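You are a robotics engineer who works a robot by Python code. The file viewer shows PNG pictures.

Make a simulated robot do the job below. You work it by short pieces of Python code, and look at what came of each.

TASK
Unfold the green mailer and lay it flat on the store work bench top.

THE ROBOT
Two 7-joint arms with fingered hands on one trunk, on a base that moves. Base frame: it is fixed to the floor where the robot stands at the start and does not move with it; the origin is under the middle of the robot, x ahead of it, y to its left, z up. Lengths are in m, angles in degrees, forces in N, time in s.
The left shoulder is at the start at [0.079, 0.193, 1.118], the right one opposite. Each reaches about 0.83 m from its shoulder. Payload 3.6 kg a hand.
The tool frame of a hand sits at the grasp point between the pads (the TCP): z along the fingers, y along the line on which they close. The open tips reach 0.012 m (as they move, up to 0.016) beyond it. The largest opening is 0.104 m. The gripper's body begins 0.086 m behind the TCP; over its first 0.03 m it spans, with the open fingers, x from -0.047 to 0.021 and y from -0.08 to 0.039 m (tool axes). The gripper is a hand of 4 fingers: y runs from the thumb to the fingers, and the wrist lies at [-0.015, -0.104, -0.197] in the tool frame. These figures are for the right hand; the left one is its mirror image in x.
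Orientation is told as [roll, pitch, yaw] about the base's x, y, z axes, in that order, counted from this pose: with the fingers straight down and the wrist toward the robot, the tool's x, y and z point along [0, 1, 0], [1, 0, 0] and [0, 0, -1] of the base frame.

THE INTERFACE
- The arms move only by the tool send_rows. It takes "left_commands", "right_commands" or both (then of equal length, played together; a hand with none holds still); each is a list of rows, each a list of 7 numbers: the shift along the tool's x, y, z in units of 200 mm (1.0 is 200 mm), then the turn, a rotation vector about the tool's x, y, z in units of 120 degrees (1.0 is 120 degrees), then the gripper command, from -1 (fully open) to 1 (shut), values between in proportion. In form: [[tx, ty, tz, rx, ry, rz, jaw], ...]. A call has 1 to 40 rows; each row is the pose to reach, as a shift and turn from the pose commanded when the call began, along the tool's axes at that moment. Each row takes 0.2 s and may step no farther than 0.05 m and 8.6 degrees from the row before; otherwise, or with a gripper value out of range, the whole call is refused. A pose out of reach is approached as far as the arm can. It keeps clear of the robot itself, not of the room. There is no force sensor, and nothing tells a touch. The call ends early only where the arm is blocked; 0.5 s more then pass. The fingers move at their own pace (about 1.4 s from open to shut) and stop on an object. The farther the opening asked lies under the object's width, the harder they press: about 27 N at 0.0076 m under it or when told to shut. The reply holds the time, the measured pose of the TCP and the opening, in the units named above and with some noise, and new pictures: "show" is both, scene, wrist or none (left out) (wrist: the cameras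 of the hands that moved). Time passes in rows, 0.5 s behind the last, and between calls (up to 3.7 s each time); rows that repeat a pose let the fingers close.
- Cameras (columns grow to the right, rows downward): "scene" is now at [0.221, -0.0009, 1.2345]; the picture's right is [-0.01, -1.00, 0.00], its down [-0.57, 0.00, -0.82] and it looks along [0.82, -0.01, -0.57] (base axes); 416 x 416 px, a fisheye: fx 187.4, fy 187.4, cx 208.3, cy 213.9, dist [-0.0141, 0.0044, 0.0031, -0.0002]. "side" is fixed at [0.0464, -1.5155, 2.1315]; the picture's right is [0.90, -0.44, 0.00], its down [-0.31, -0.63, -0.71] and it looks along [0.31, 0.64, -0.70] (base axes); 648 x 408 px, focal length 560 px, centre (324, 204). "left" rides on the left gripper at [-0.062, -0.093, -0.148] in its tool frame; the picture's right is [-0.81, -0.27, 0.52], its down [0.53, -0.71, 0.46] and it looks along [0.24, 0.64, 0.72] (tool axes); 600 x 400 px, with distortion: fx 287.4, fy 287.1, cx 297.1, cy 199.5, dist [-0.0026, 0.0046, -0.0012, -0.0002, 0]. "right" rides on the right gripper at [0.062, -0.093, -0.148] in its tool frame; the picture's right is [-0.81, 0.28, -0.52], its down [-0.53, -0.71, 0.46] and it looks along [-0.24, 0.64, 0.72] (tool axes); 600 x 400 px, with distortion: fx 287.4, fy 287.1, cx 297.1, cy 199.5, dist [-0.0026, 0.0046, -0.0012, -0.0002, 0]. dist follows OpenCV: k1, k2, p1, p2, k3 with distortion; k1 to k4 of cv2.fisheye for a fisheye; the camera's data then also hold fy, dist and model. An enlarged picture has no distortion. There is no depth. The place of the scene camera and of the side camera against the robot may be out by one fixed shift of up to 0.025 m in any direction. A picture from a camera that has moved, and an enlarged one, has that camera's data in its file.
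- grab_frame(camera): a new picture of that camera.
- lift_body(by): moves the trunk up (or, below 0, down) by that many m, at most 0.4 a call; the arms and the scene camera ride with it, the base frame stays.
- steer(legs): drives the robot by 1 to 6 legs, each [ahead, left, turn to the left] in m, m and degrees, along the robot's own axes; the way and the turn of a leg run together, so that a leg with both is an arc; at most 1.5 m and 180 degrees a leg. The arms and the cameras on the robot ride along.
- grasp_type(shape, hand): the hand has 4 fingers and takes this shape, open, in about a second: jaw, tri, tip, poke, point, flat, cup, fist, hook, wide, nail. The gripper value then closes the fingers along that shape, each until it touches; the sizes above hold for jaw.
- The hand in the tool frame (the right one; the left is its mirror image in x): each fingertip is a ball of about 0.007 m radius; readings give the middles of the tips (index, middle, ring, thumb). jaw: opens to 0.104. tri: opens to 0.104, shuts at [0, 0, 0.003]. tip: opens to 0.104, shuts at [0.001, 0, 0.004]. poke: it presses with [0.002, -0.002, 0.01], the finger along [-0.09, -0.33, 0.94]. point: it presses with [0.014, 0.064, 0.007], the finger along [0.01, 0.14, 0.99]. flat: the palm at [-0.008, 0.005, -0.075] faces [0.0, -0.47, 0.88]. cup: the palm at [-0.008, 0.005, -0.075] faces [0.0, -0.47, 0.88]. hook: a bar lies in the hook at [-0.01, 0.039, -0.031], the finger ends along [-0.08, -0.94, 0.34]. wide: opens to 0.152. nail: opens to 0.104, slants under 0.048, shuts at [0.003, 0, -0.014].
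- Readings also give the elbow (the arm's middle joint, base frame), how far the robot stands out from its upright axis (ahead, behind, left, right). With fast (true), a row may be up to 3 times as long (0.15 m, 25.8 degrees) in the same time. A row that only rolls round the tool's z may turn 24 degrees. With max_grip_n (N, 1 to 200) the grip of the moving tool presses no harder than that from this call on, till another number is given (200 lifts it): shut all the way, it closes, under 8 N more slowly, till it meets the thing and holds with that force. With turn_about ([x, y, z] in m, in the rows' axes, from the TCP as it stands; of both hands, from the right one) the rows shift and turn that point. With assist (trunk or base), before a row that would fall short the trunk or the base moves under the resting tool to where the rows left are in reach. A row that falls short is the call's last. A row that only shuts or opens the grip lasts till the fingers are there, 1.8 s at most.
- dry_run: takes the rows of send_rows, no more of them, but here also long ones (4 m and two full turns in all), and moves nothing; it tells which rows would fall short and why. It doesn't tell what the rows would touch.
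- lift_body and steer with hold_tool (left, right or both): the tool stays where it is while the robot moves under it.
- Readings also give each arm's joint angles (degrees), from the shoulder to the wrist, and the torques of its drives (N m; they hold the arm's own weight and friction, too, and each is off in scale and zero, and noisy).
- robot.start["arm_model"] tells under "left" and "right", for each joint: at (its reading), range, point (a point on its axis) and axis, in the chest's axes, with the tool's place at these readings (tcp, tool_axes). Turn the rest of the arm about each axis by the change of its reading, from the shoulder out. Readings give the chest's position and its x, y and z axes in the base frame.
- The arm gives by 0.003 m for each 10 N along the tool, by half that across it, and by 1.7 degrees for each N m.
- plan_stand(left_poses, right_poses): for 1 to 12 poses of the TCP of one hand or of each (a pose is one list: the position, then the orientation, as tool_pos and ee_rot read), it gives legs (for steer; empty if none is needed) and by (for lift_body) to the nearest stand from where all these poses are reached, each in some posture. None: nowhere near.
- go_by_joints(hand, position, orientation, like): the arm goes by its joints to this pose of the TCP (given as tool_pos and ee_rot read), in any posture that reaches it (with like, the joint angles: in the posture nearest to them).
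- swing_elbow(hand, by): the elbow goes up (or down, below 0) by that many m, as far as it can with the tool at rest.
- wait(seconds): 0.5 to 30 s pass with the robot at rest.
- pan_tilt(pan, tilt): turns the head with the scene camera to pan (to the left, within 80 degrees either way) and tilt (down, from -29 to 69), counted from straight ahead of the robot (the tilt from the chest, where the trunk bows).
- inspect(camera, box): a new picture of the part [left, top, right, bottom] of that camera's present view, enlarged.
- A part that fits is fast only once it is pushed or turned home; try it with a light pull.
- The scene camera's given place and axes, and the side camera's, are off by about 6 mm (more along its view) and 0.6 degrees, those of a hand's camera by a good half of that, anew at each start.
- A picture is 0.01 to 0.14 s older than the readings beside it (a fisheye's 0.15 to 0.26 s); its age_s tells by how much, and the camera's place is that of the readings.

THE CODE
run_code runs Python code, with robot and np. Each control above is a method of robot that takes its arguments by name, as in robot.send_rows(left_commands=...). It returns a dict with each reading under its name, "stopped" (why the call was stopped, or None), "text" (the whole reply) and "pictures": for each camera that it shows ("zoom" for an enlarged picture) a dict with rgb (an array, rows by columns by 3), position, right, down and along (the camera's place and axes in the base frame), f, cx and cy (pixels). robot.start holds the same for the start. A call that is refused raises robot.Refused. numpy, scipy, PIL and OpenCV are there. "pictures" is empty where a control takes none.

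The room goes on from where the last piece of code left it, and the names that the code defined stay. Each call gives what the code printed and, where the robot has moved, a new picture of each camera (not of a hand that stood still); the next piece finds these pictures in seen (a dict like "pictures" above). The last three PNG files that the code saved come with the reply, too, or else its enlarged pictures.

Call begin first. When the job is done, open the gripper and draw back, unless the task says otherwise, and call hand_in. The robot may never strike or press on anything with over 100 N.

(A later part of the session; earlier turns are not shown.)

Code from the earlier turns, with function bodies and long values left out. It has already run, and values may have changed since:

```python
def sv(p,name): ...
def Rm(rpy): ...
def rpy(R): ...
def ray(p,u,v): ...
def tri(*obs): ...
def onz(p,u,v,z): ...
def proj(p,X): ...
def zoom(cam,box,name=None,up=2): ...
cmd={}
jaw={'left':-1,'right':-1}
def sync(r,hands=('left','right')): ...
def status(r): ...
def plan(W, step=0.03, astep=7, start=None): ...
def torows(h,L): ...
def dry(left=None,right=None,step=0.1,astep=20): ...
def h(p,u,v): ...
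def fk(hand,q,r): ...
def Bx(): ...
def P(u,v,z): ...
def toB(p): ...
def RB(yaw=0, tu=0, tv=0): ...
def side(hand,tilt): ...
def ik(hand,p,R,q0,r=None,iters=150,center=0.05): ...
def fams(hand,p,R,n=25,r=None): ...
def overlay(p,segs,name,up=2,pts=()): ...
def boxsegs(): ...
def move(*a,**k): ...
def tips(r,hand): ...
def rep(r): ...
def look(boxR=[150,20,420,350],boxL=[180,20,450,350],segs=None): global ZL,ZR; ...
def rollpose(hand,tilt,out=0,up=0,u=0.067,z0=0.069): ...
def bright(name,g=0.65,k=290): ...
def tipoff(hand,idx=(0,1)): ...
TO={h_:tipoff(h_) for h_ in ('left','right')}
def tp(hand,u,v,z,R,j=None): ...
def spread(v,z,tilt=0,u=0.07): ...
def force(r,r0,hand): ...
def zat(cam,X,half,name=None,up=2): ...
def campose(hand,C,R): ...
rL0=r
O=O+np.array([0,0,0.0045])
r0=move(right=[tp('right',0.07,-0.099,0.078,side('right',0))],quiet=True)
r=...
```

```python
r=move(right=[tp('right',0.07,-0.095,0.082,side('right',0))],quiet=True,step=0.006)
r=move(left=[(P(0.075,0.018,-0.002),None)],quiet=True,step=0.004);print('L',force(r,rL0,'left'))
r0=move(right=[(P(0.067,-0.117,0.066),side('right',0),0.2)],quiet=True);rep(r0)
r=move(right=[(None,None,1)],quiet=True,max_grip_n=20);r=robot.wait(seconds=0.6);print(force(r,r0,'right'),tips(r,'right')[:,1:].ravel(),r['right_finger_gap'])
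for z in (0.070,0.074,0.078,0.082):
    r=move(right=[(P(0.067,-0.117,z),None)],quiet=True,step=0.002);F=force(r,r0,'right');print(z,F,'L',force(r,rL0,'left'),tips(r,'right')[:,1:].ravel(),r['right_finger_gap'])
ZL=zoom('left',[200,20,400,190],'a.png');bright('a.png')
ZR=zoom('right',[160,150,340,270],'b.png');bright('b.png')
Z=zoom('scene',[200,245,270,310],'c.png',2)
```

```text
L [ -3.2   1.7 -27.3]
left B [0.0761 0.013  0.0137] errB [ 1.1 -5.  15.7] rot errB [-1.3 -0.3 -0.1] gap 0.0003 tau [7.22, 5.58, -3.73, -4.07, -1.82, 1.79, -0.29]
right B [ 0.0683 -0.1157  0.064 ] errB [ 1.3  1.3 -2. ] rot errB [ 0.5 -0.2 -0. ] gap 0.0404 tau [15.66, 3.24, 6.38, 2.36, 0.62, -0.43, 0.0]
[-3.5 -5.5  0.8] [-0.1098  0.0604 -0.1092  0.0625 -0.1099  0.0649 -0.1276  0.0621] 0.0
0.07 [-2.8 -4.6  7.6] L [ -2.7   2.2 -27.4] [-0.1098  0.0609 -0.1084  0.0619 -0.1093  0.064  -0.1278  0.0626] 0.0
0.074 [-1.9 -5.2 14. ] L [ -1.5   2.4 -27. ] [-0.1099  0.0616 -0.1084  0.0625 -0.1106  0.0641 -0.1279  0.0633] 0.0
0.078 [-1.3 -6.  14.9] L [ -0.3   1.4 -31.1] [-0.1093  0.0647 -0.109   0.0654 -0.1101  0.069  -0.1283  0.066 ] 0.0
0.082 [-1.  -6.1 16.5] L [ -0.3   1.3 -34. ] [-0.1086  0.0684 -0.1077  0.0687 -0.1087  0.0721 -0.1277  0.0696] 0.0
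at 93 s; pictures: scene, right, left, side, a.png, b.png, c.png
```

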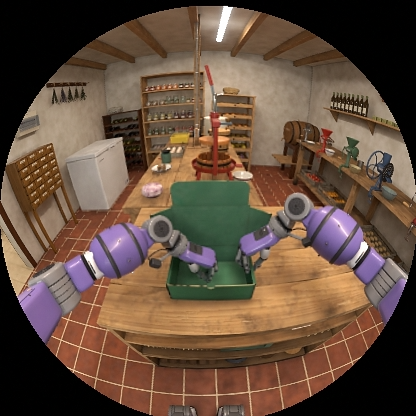

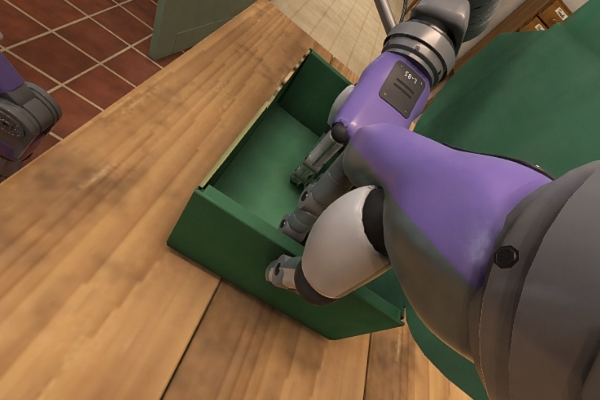

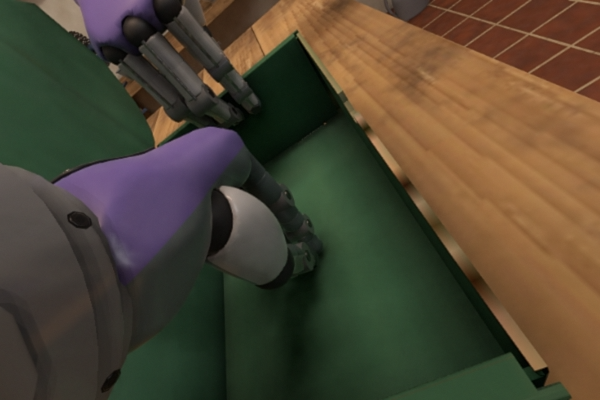

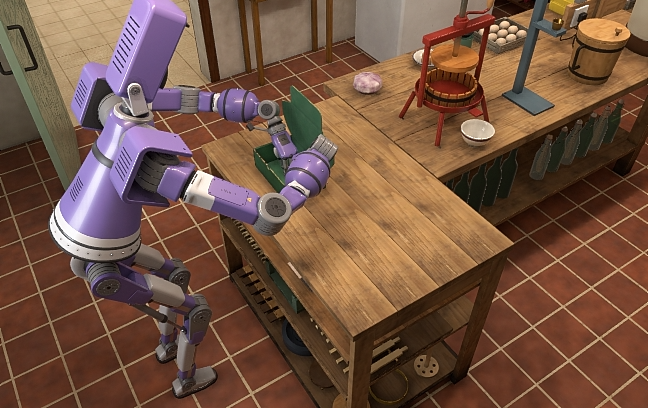

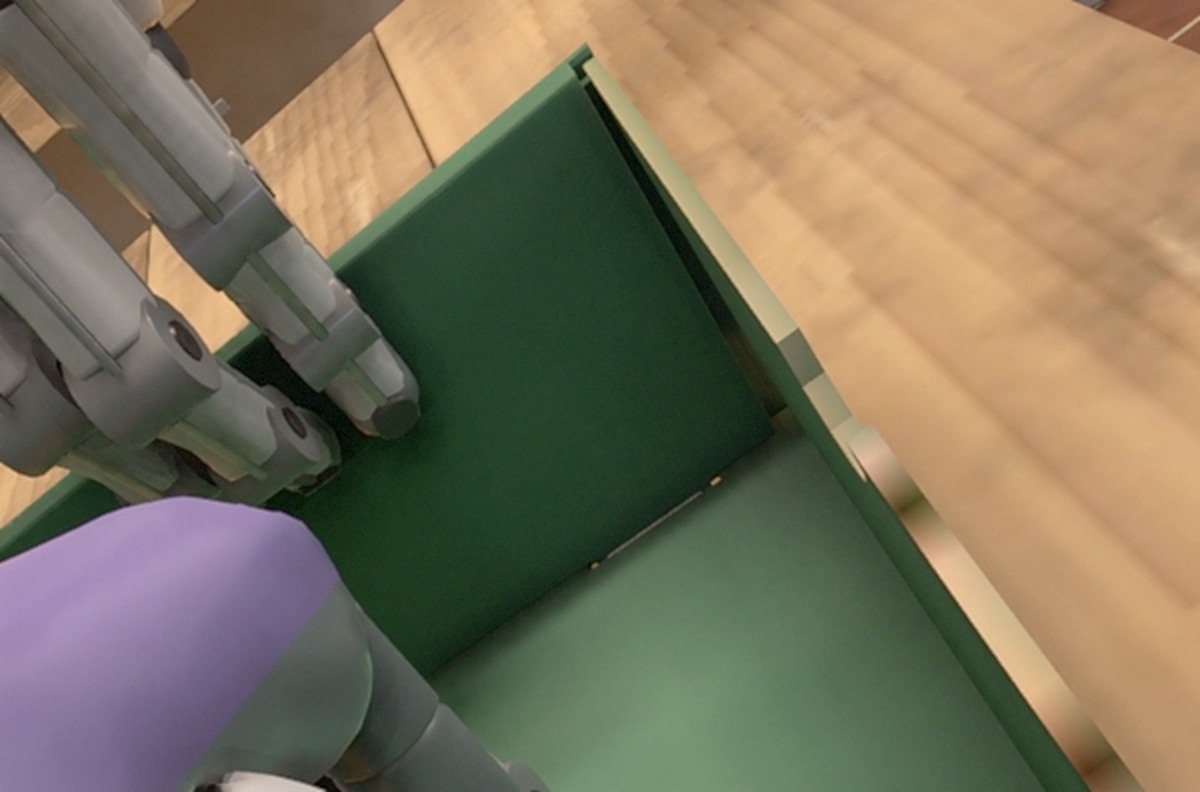

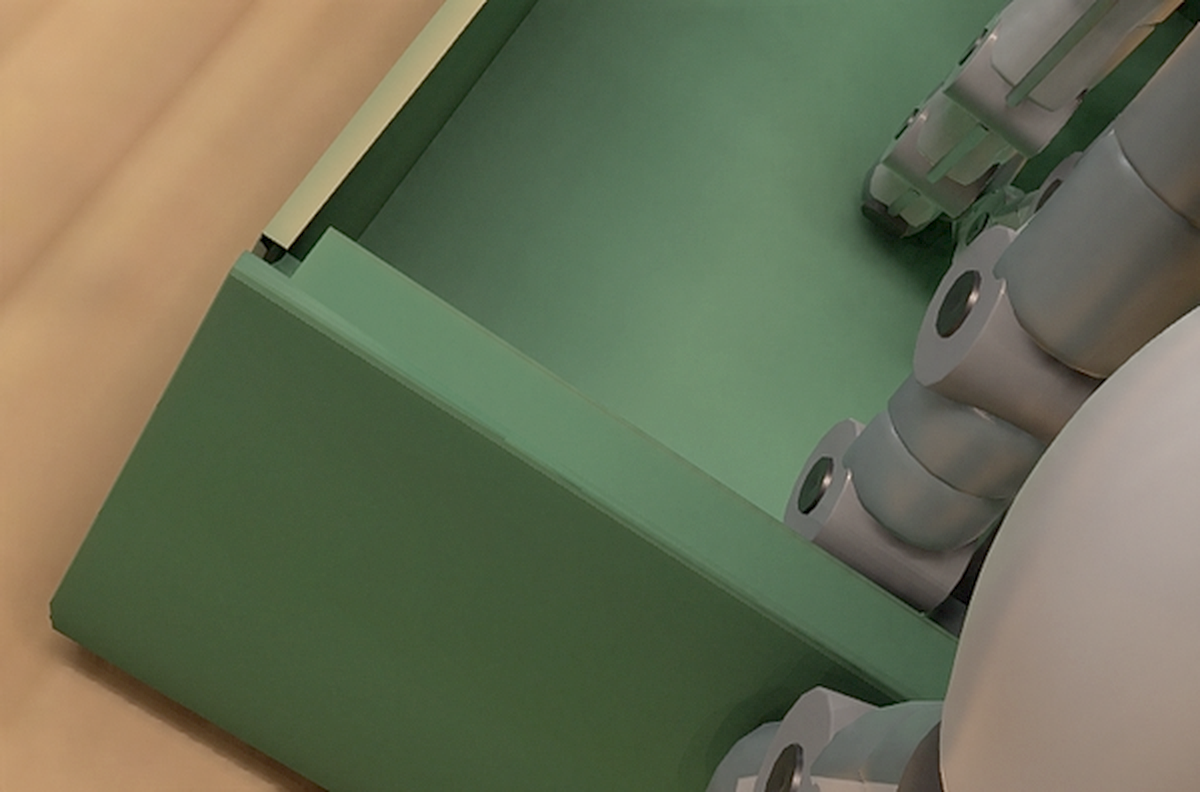

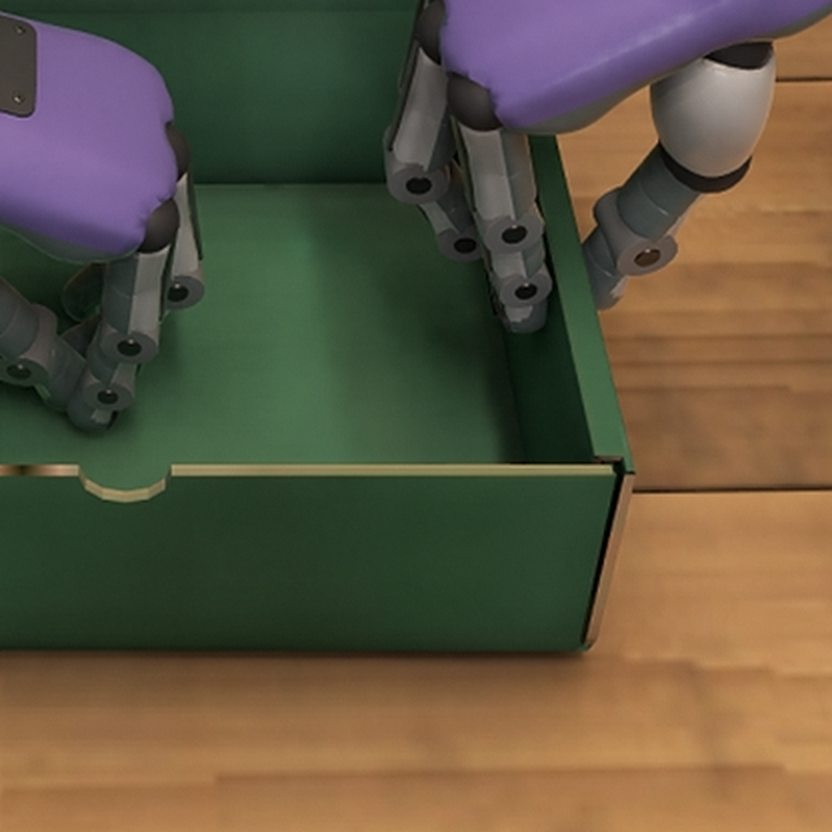

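```python
r=move(right=[(P(0.067,-0.117,0.066),None)],quiet=True,step=0.004)
r=move(right=[(None,None,0.2)],quiet=True)
r=move(left=[(P(0.075,0.015,0.025),None)],right=[(P(0.067,-0.117,0.12),None)],quiet=True);sync(r)
r=move(left=[(P(0.095,0.03,0.025),side('left',5))],right=[(P(0.0,-0.075,0.12),RB(0))],quiet=True);rL0=r;rep(r)
print(r['right_joint angles'])
ZR=zoom('right',[150,0,450,300]);ZL=zoom('left',[200,0,600,400])
overlay(ZR,boxsegs(),'a.png');overlay(ZL,boxsegs(),'b.png')
```

```text
left B [0.0922 0.025  0.0248] errB [-2.8 -5.  -0.2] rot errB [-0.1 -0.1 -0.2] gap 0.0003 tau [24.24, 1.26, 6.36, 2.41, 0.34, -0.56, 0.06]
right B [ 0.017  -0.0884  0.1174] errB [ 17.  -13.4  -2.6] rot errB [ 0.3  0.1 24.6] gap 0.0407 tau [11.76, 0.58, 0.05, 3.34, 0.21, -0.65, 0.0]
[45.9, 2.7, -7.2, 125.8, -163.5, 108.8, 173.2]
at 100 s; pictures: scene, right, left, side, a.png, b.png
```

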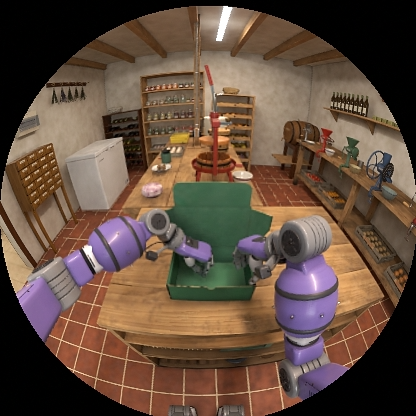

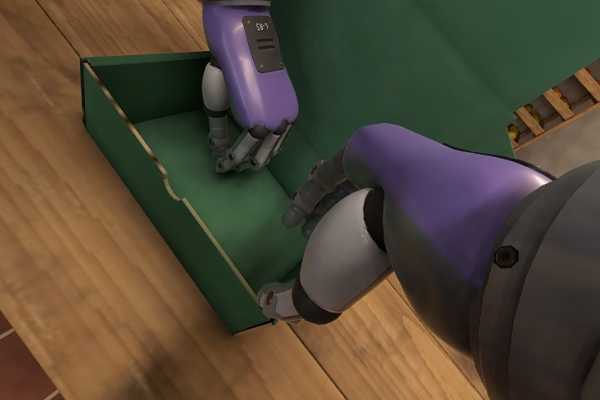

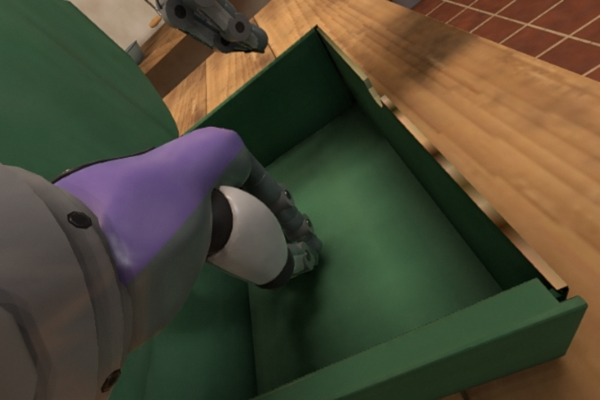

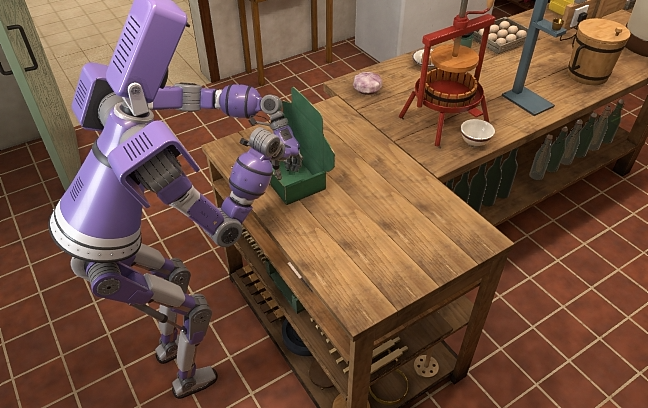

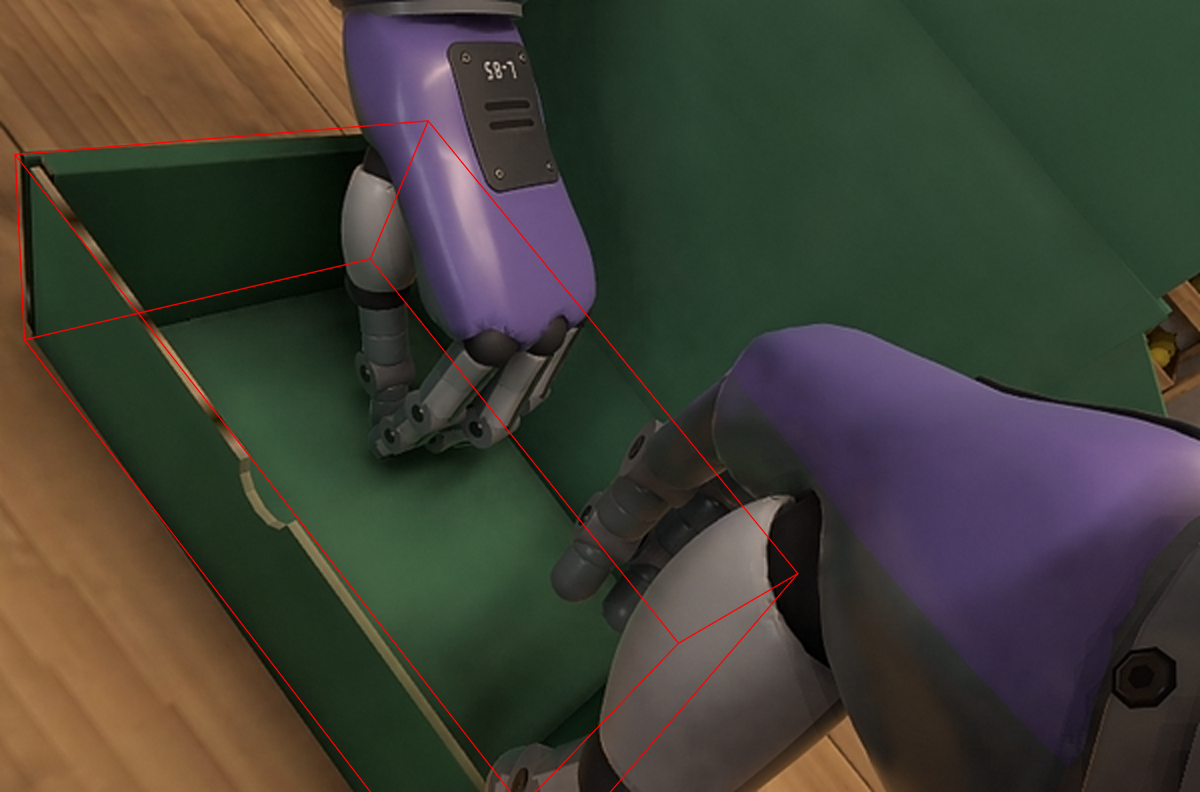

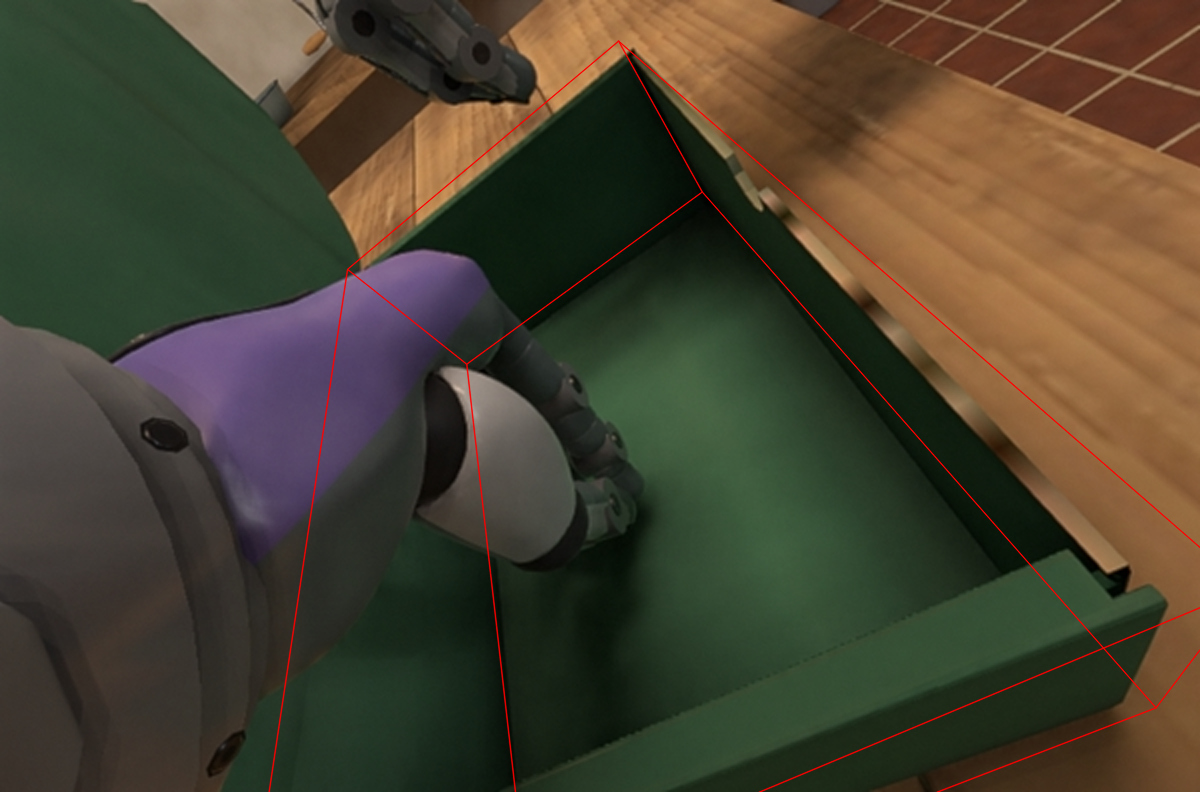

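```python
print(r['text'][:500]);print([k for k in r.keys()])
sync(r)
r=move(right=[(P(0.02,-0.14,0.16),RB(45)),(P(-0.02,-0.42,0.22),RB(60,10))],quiet=True);print(r['text'][:300]);sync(r,['right'])
p=P(-0.02,-0.42,0.22);R=RB(60,10)
q,e,m,el=ik('right',p,R,[80,45,-50,90,95,-85,-40]);print(q.round(),e,m)
r=robot.go_by_joints(hand='right',position=list(p),orientation=list(rpy(R)),like=list(q));sync(r,['right']);last=r;status(r)
dry(right=[(P(0.0,-0.075,0.12),RB(0)),(P(0.0,-0.075,0.07),RB(0))])
dry(right=[(P(0.07,-0.115,0.15),side('right',0)),(P(0.07,-0.115,0.07),side('right',-15)),(P(0.07,-0.115,0.07),side('right',55))])
```

```text
t: 99.7
left_tool_pos: [0.5853, -0.097, 0.8453]
left_ee_rot: [0.1, -5.1, -83.4]
left_finger_gap: 0.0003
left_shape: jaw
left_fingertips: [[-0.0064, 0.0046, 0.004], [0.0106, 0.0003, 0.0026], [0.0283, 0.0039, 0.0009], [0.0006, -0.0017, 0.0017]]
left_joint angles: [84.7, 24.2, -67.1, 69.9, -84.4, 62.6, 121.2]
left_joint torques: [24.24, 1.26, 6.36, 2.41, 0.34, -0.56, 0.06]
left_elbow: [0.331, 0.1657, 1.0566]
right_tool_pos: [0.524, -0.2185, 0.9379]
right_ee_rot: [0.3, 0.0, 31.4]
right_finger_gap: 0
['stopped', 'text', 't', 'left_tool_pos', 'left_ee_rot', 'left_finger_gap', 'left_shape', 'left_fingertips', 'left_joint angles', 'left_joint torques', 'left_elbow', 'right_tool_pos', 'right_ee_rot', 'right_finger_gap', 'right_shape', 'right_fingertips', 'right_joint angles', 'right_joint torques', 'right_elbow', 'right hand out of reach, approached as far as the arm can', "left joints allow a turn about the tool's z of", "right joints allow a turn about the tool's z of", 'trunk travel left (down, up)', 'robot x, y, heading', 'stands out', 'chest position', 'chest axes', 'head pan, tilt', 'pictures']
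t: 102.7
left_tool_pos: [0.5849, -0.0962, 0.8451]
left_ee_rot: [0.1, -5.1, -83.4]
left_finger_gap: 0.0003
left_shape: jaw
left_fingertips: [[-0.0064, 0.0046, 0.004], [0.0106, 0.0003, 0.0026], [0.0283, 0.0039, 0.0009], [0.0006, -0.0017, 0.0017]]
left_joint angles: [84.6, 24.1, -67.1, 69.5, -84.3, 62.
[ 60.  81. -22.  78. 124. -87. -64.] 2.981440340241828e-16 28.240532019836394
t 108.5 stopped None
left [ 0.5845 -0.096   0.8456] [  0.   -5.1 -83.4] gap 0.0003 err [-0.8  1.   0.3] q [85.1, 24.1, -68.3, 69.2, -83.2, 62.1, 120.6]
right [ 0.5266 -0.5517  1.0406] [ 5.  -8.5 66.6] gap 0.0407 err [0. 0. 0.] q [57.5, 79.1, -16.7, 77.9, 121.1, -88.7, -62.9]
every row is in reach
right fingertips at the last pose, as now bent (base frame): [[0.534, -0.198, 0.887], [0.536, -0.215, 0.887], [0.539, -0.231, 0.891], [0.478, -0.211, 0.888]]
every row is in reach
right fingertips at the last pose, as now bent (base frame): [[0.573, -0.22, 0.912], [0.589, -0.219, 0.912], [0.606, -0.219, 0.915], [0.582, -0.253, 0.866]]
at 108 s; pictures: scene, right, side
```

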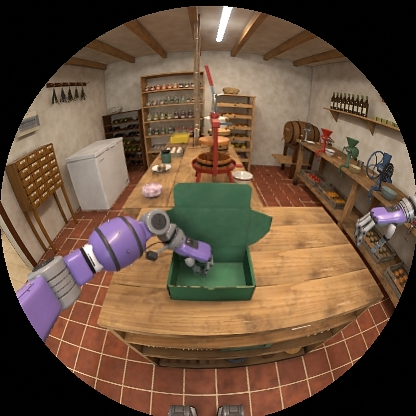

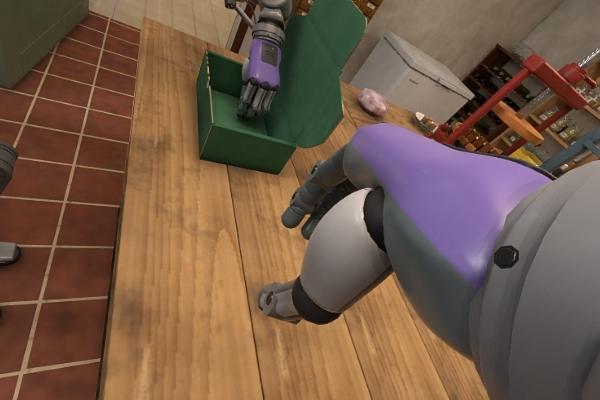

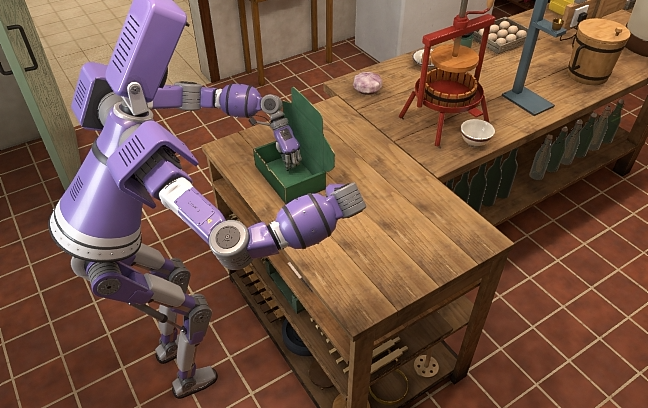

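```python
STD=set(robot.start.keys())
def move(left=None,right=None,step=0.03,astep=7,quiet=True,**kw):
    global last
    W={h:w for h,w in (('left',left),('right',right)) if w is not None}
    PP=plan(W,step,astep);n=len(next(iter(PP.values())))
    for a in range(0,n,40):
        args={h+'_commands':torows(h,PP[h][a:a+40]) for h in PP}
        r=robot.send_rows(**args,**kw);last=r
        extra={k:r[k] for k in r if k not in STD}
        if extra: print('EXTRA',extra)
        if r['stopped'] or any('out of reach' in k for k in extra):
            print('SHORT/STOP',r['stopped']); sync(r,list(PP)); r['bad']=True; status(r); return r
        for h in PP:
            p,R,j=PP[h][a:a+40][-1];cmd[h]=(p,R);jaw[h]=j
    if not quiet: status(r)
    return r
O=P(0.002,-0.003,0)
sync(last)
r=move(right=[(P(-0.02,-0.2,0.15),RB(20)),(P(0.0,-0.07,0.115),RB(0))]);sync(r);rep(r);print(r['right_joint angles'])
rL0=move(left=[(P(0.093,0.03,0.022),side('left',5))])
TO['right']=tipoff('right',(0,1))
r0=move(right=[tp('right',0.018,-0.07,0.10,RB(0)),tp('right',0.018,-0.07,0.070,RB(0))]);rep(r0)
r=move(left=[(P(0.096,0.033,0.0),None)],step=0.005);print('L',force(r,rL0,'left'))
for u in (0.010,0.006,0.002,-0.002):
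    r=move(right=[tp('right',u,-0.07,0.070,RB(0))],step=0.002,max_grip_n=30);print(u,force(r,r0,'right'),'L',force(r,rL0,'left'),tips(r,'right')[:3,[0,2]].ravel())
ZL=zoom('left',[200,0,440,190],'a.png');bright('a.png')
ZR=zoom('right',[40,20,340,400],'b.png');bright('b.png')
Z=zoom('scene',[160,245,260,310],'c.png',2)
```

```text
EXTRA {"right joints allow a turn about the tool's z of": [90.0, -240.0]}
left B [0.0896 0.0288 0.0251] errB [0. 0. 0.] rot errB [0. 0. 0.] gap 0.0003 tau [23.7, 0.77, 6.13, 2.3, 0.39, -0.58, 0.02]
right B [ 0.0016 -0.0694  0.1154] errB [0. 0. 0.] rot errB [0. 0. 0.] gap 0.0407 tau [11.79, 2.16, 5.12, 2.68, -0.44, 0.41, 0.03]
[64.6, 32.5, -47.3, 129.6, 23.9, -104.7, 58.1]
EXTRA {"left joints allow a turn about the tool's z of": [40.0, -30.0]}
EXTRA {"right joints allow a turn about the tool's z of": [20.0, -240.0]}
left B [0.0932 0.0312 0.022 ] errB [0.2 1.2 0. ] rot errB [ 0.2 -0.1  0.2] gap 0.0003 tau [24.07, 0.51, 6.41, 2.01, 0.44, -0.43, 0.04]
right B [-0.0101 -0.0673  0.0747] errB [-0.1 -0.4  0.5] rot errB [0.  0.  0.3] gap 0.0407 tau [10.52, 1.66, 4.83, 3.29, -0.54, 0.38, 0.01]
EXTRA {"left joints allow a turn about the tool's z of": [30.0, -30.0]}
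L [  5.2  -4.1 -29.2]
EXTRA {"right joints allow a turn about the tool's z of": [20.0, -240.0]}
0.01 [ 0.4  0.1 -0.8] L [  6.7  -5.2 -29.4] [0.01   0.0711 0.0101 0.0706 0.0102 0.0753]
EXTRA {"right joints allow a turn about the tool's z of": [20.0, -250.0]}
0.006 [-1.1 -0.8 -0.1] L [  6.9  -5.2 -29.5] [0.0068 0.0706 0.0061 0.0699 0.0061 0.0746]
EXTRA {"right joints allow a turn about the tool's z of": [20.0, -250.0]}
0.002 [-0.8 -0.2 -1.6] L [  7.1  -5.2 -29.6] [0.0028 0.071  0.0035 0.0707 0.0035 0.0749]
EXTRA {"right joints allow a turn about the tool's z of": [20.0, -250.0]}
-0.002 [-3.6 -0.4 -0.5] L [  7.4  -5.3 -29.4] [ 0.0004  0.0706  0.0004  0.0708 -0.0004  0.0751]
at 118 s; pictures: scene, right, left, side, a.png, b.png, c.png
```

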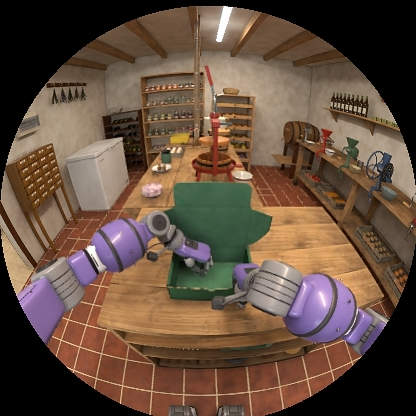

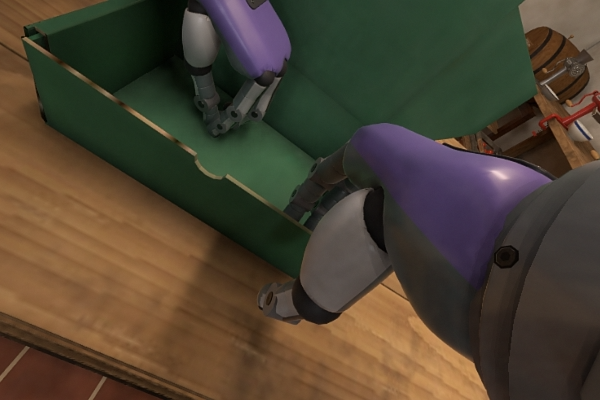

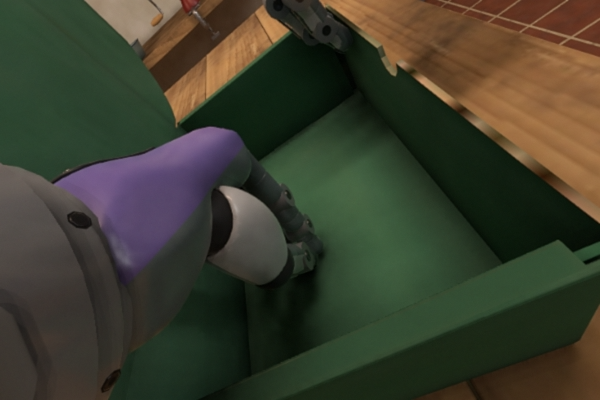

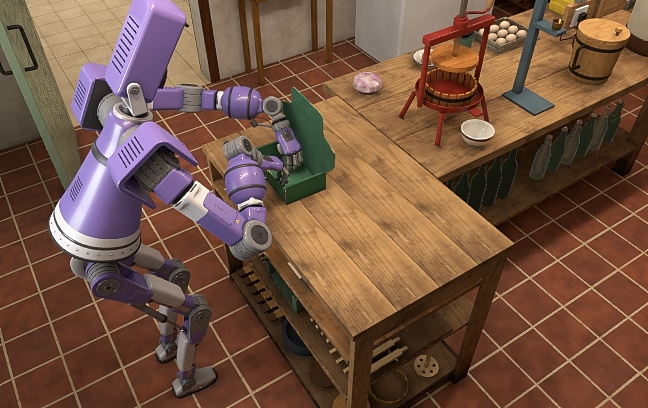

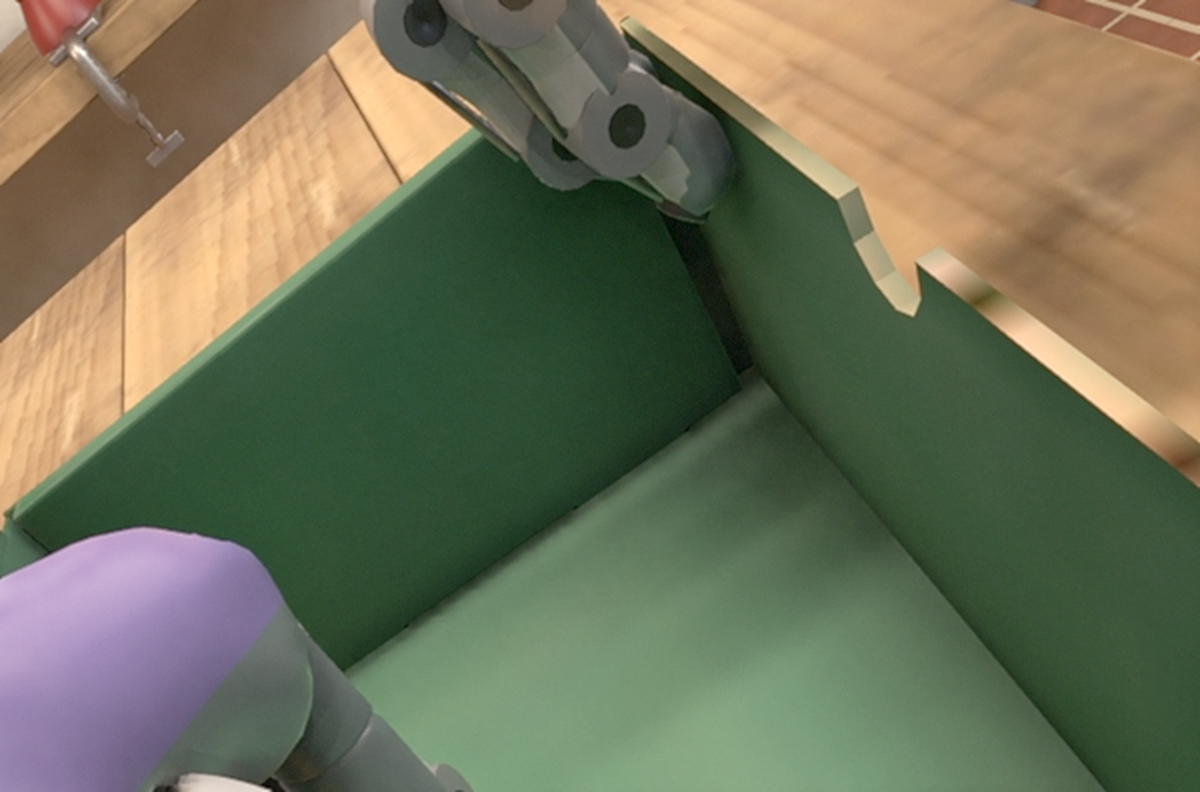

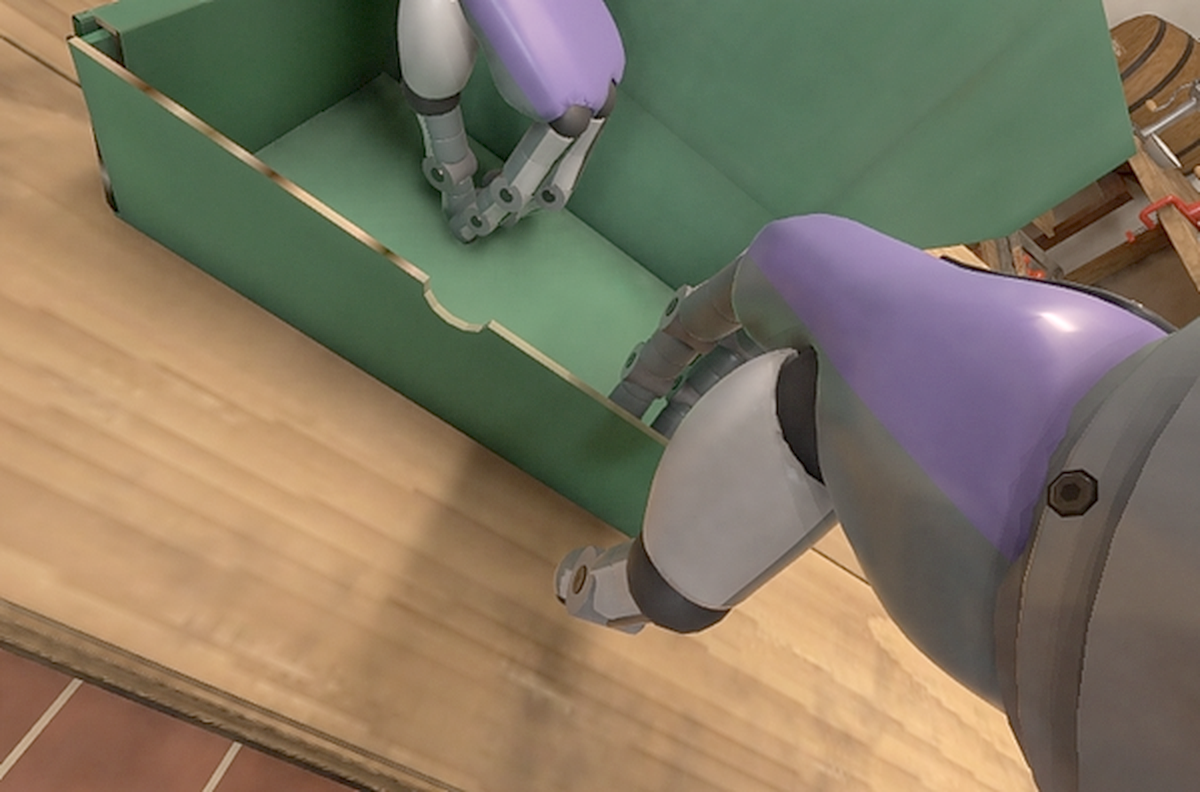

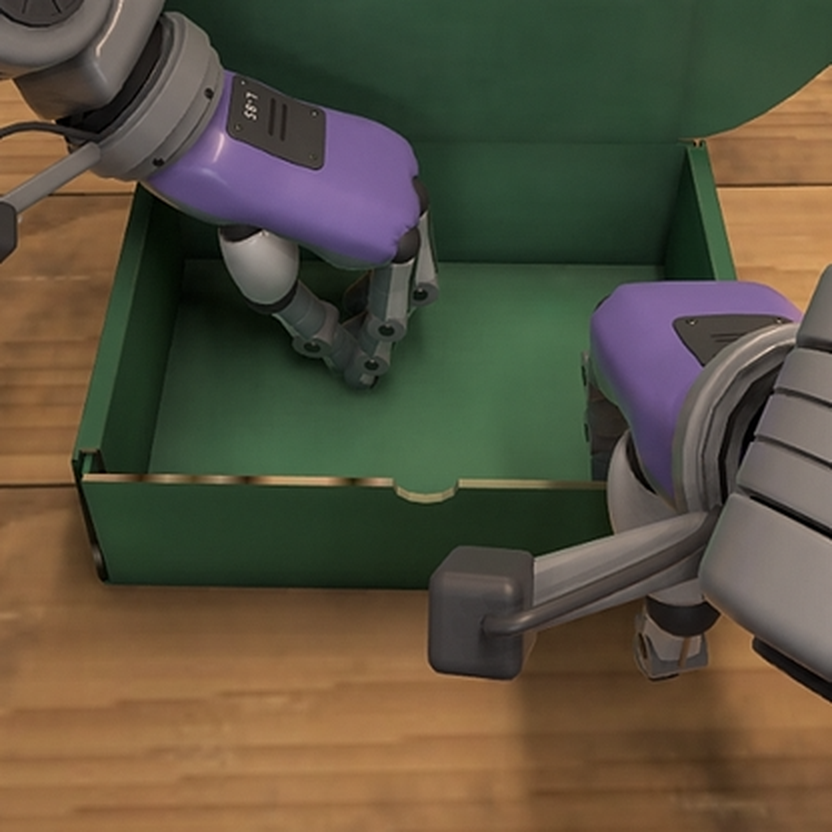

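```python
STD|={"right joints allow a turn about the tool's z of","left joints allow a turn about the tool's z of"}
for u in (-0.006,-0.010,-0.014,-0.018):
    r=move(right=[tp('right',u,-0.07,0.069,RB(0))],step=0.002);F=force(r,r0,'right');print(u,F,'L',force(r,rL0,'left'),tips(r,'right')[:3,[0,2]].ravel())
    if F[0]<-17:break
ZL=zoom('left',[200,0,440,190],'a.png');bright('a.png')
ZR=zoom('right',[0,0,180,150],'b.png');bright('b.png')
Z=zoom('scene',[160,245,260,310],'c.png',2)
```

```text
-0.006 [-7.2 -0.8 -3.5] L [  7.3  -5.  -30.1] [ 0.0005  0.0704  0.0002  0.0718 -0.0007  0.0746]
-0.01 [-11.8  -1.7  -2.2] L [ 10.9  -4.3 -30.6] [-0.0051  0.0718 -0.0053  0.0716 -0.0067  0.0758]
-0.014 [-12.2  -2.9  -3.6] L [  6.2  -1.8 -29.3] [-0.0087  0.0708 -0.0099  0.0705 -0.01    0.0745]
-0.018 [-15.3  -2.8  -2.6] L [  9.8  -2.4 -30.4] [-0.01    0.0726 -0.0114  0.0726 -0.0111  0.0761]
at 122 s; pictures: scene, right, side, a.png, b.png, c.png
```

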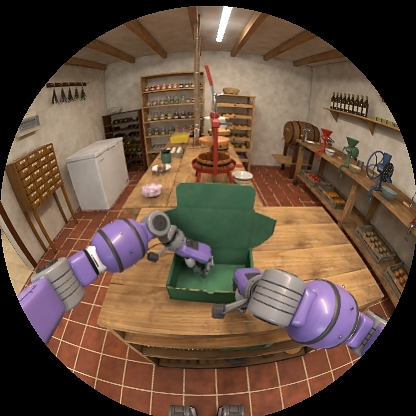

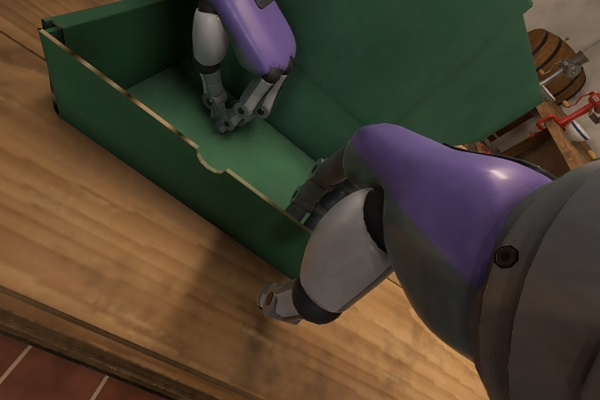

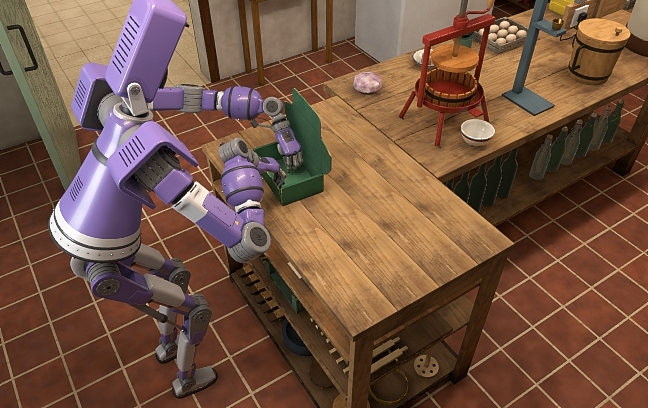

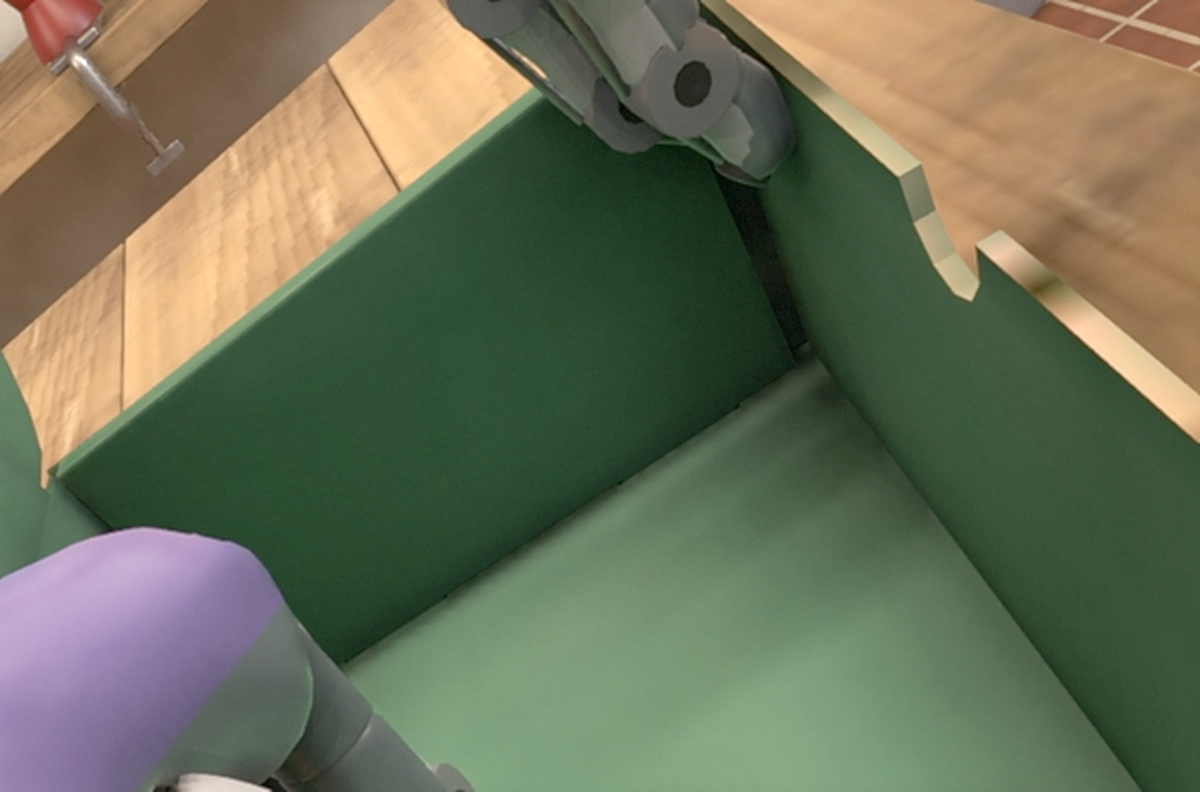

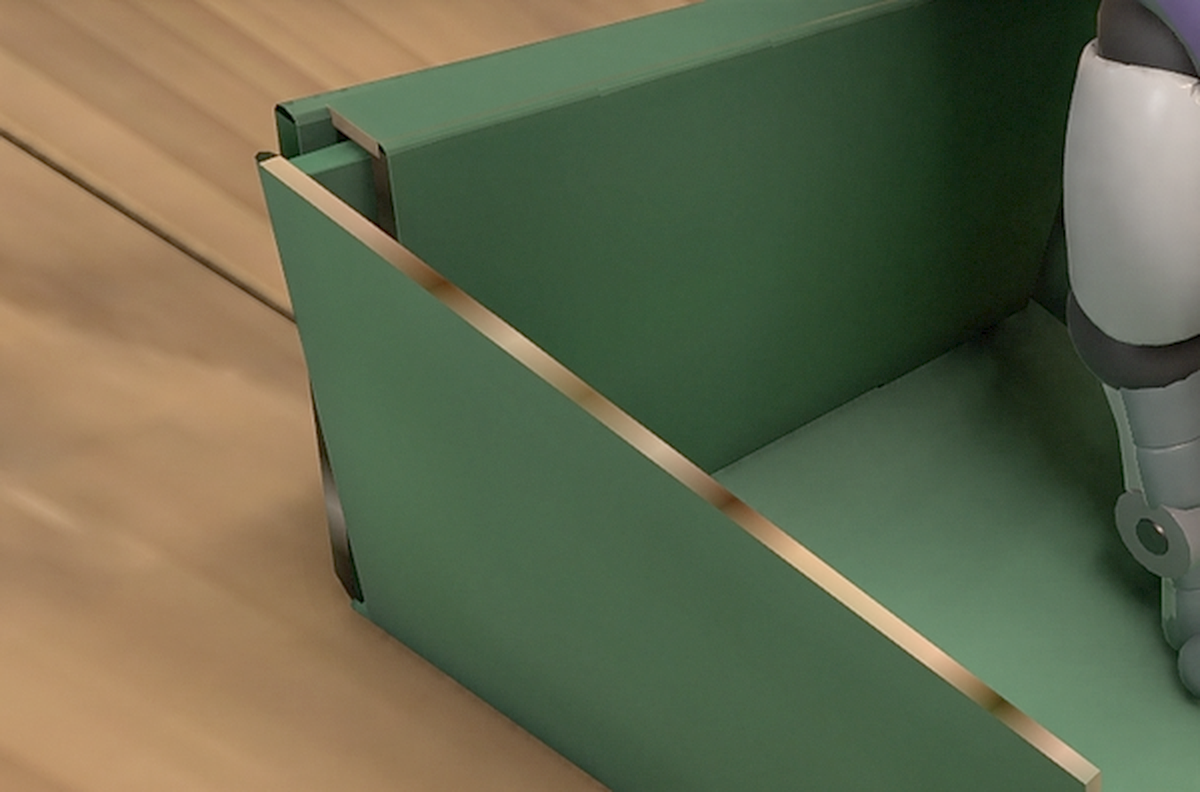

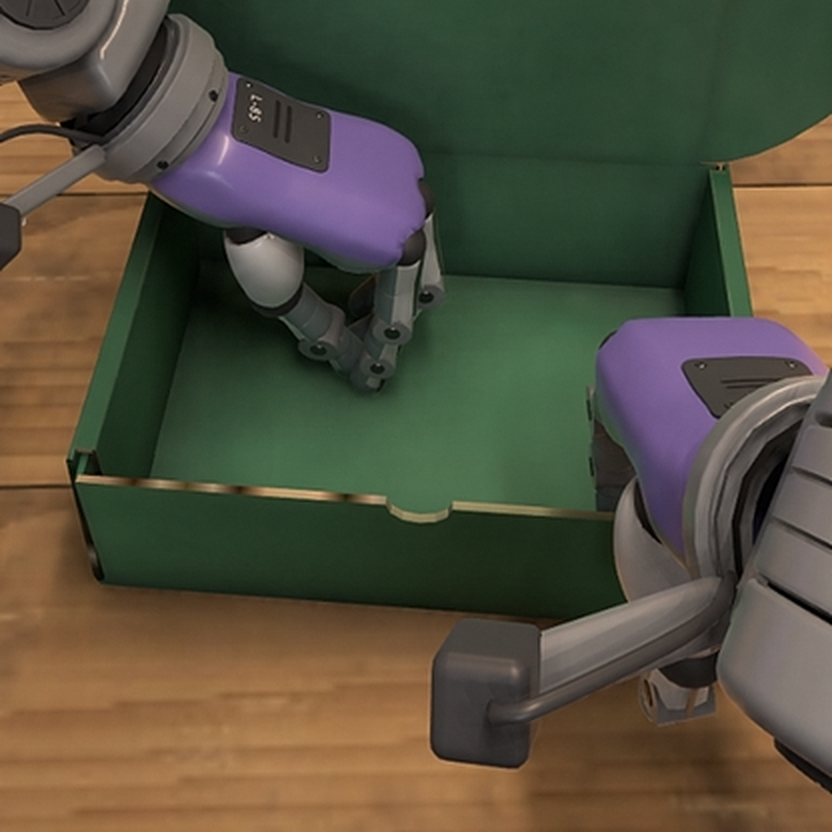

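```python
r=move(right=[tp('right',0.012,-0.07,0.072,RB(0))],step=0.008)
r=move(left=[(P(0.088,0.03,0.03),None)],step=0.01);sync(r)
r=move(left=[(P(0.07,0.05,0.12),None),(P(0.055,0.125,0.13),side('left',0),0.2)],right=[tp('right',0.012,-0.07,0.12,RB(0)),(P(0.045,-0.125,0.13),side('right',0))]);sync(r);rep(r)
print(r['left_joint angles'],r['right_joint angles'])
ZR=zoom('right',[150,60,390,300]);ZL=zoom('left',[210,60,450,300])
overlay(ZR,boxsegs(),'a.png');overlay(ZL,boxsegs(),'b.png')
```

```text
left B [0.0555 0.1229 0.1281] errB [0. 0. 0.] rot errB [0. 0. 0.] gap 0.04 tau [22.35, 1.74, 7.19, 0.89, 0.31, -0.61, 0.06]
right B [ 0.0427 -0.1253  0.1301] errB [0. 0. 0.] rot errB [0. 0. 0.] gap 0.0407 tau [14.66, 3.8, 6.08, 2.26, 0.56, 0.4, 0.07]
[92.4, 42.0, -64.9, 90.3, -80.0, 73.3, 131.5] [77.3, 41.7, -41.5, 93.1, 91.7, -87.2, -51.4]
at 130 s; pictures: scene, right, left, side, a.png, b.png
```

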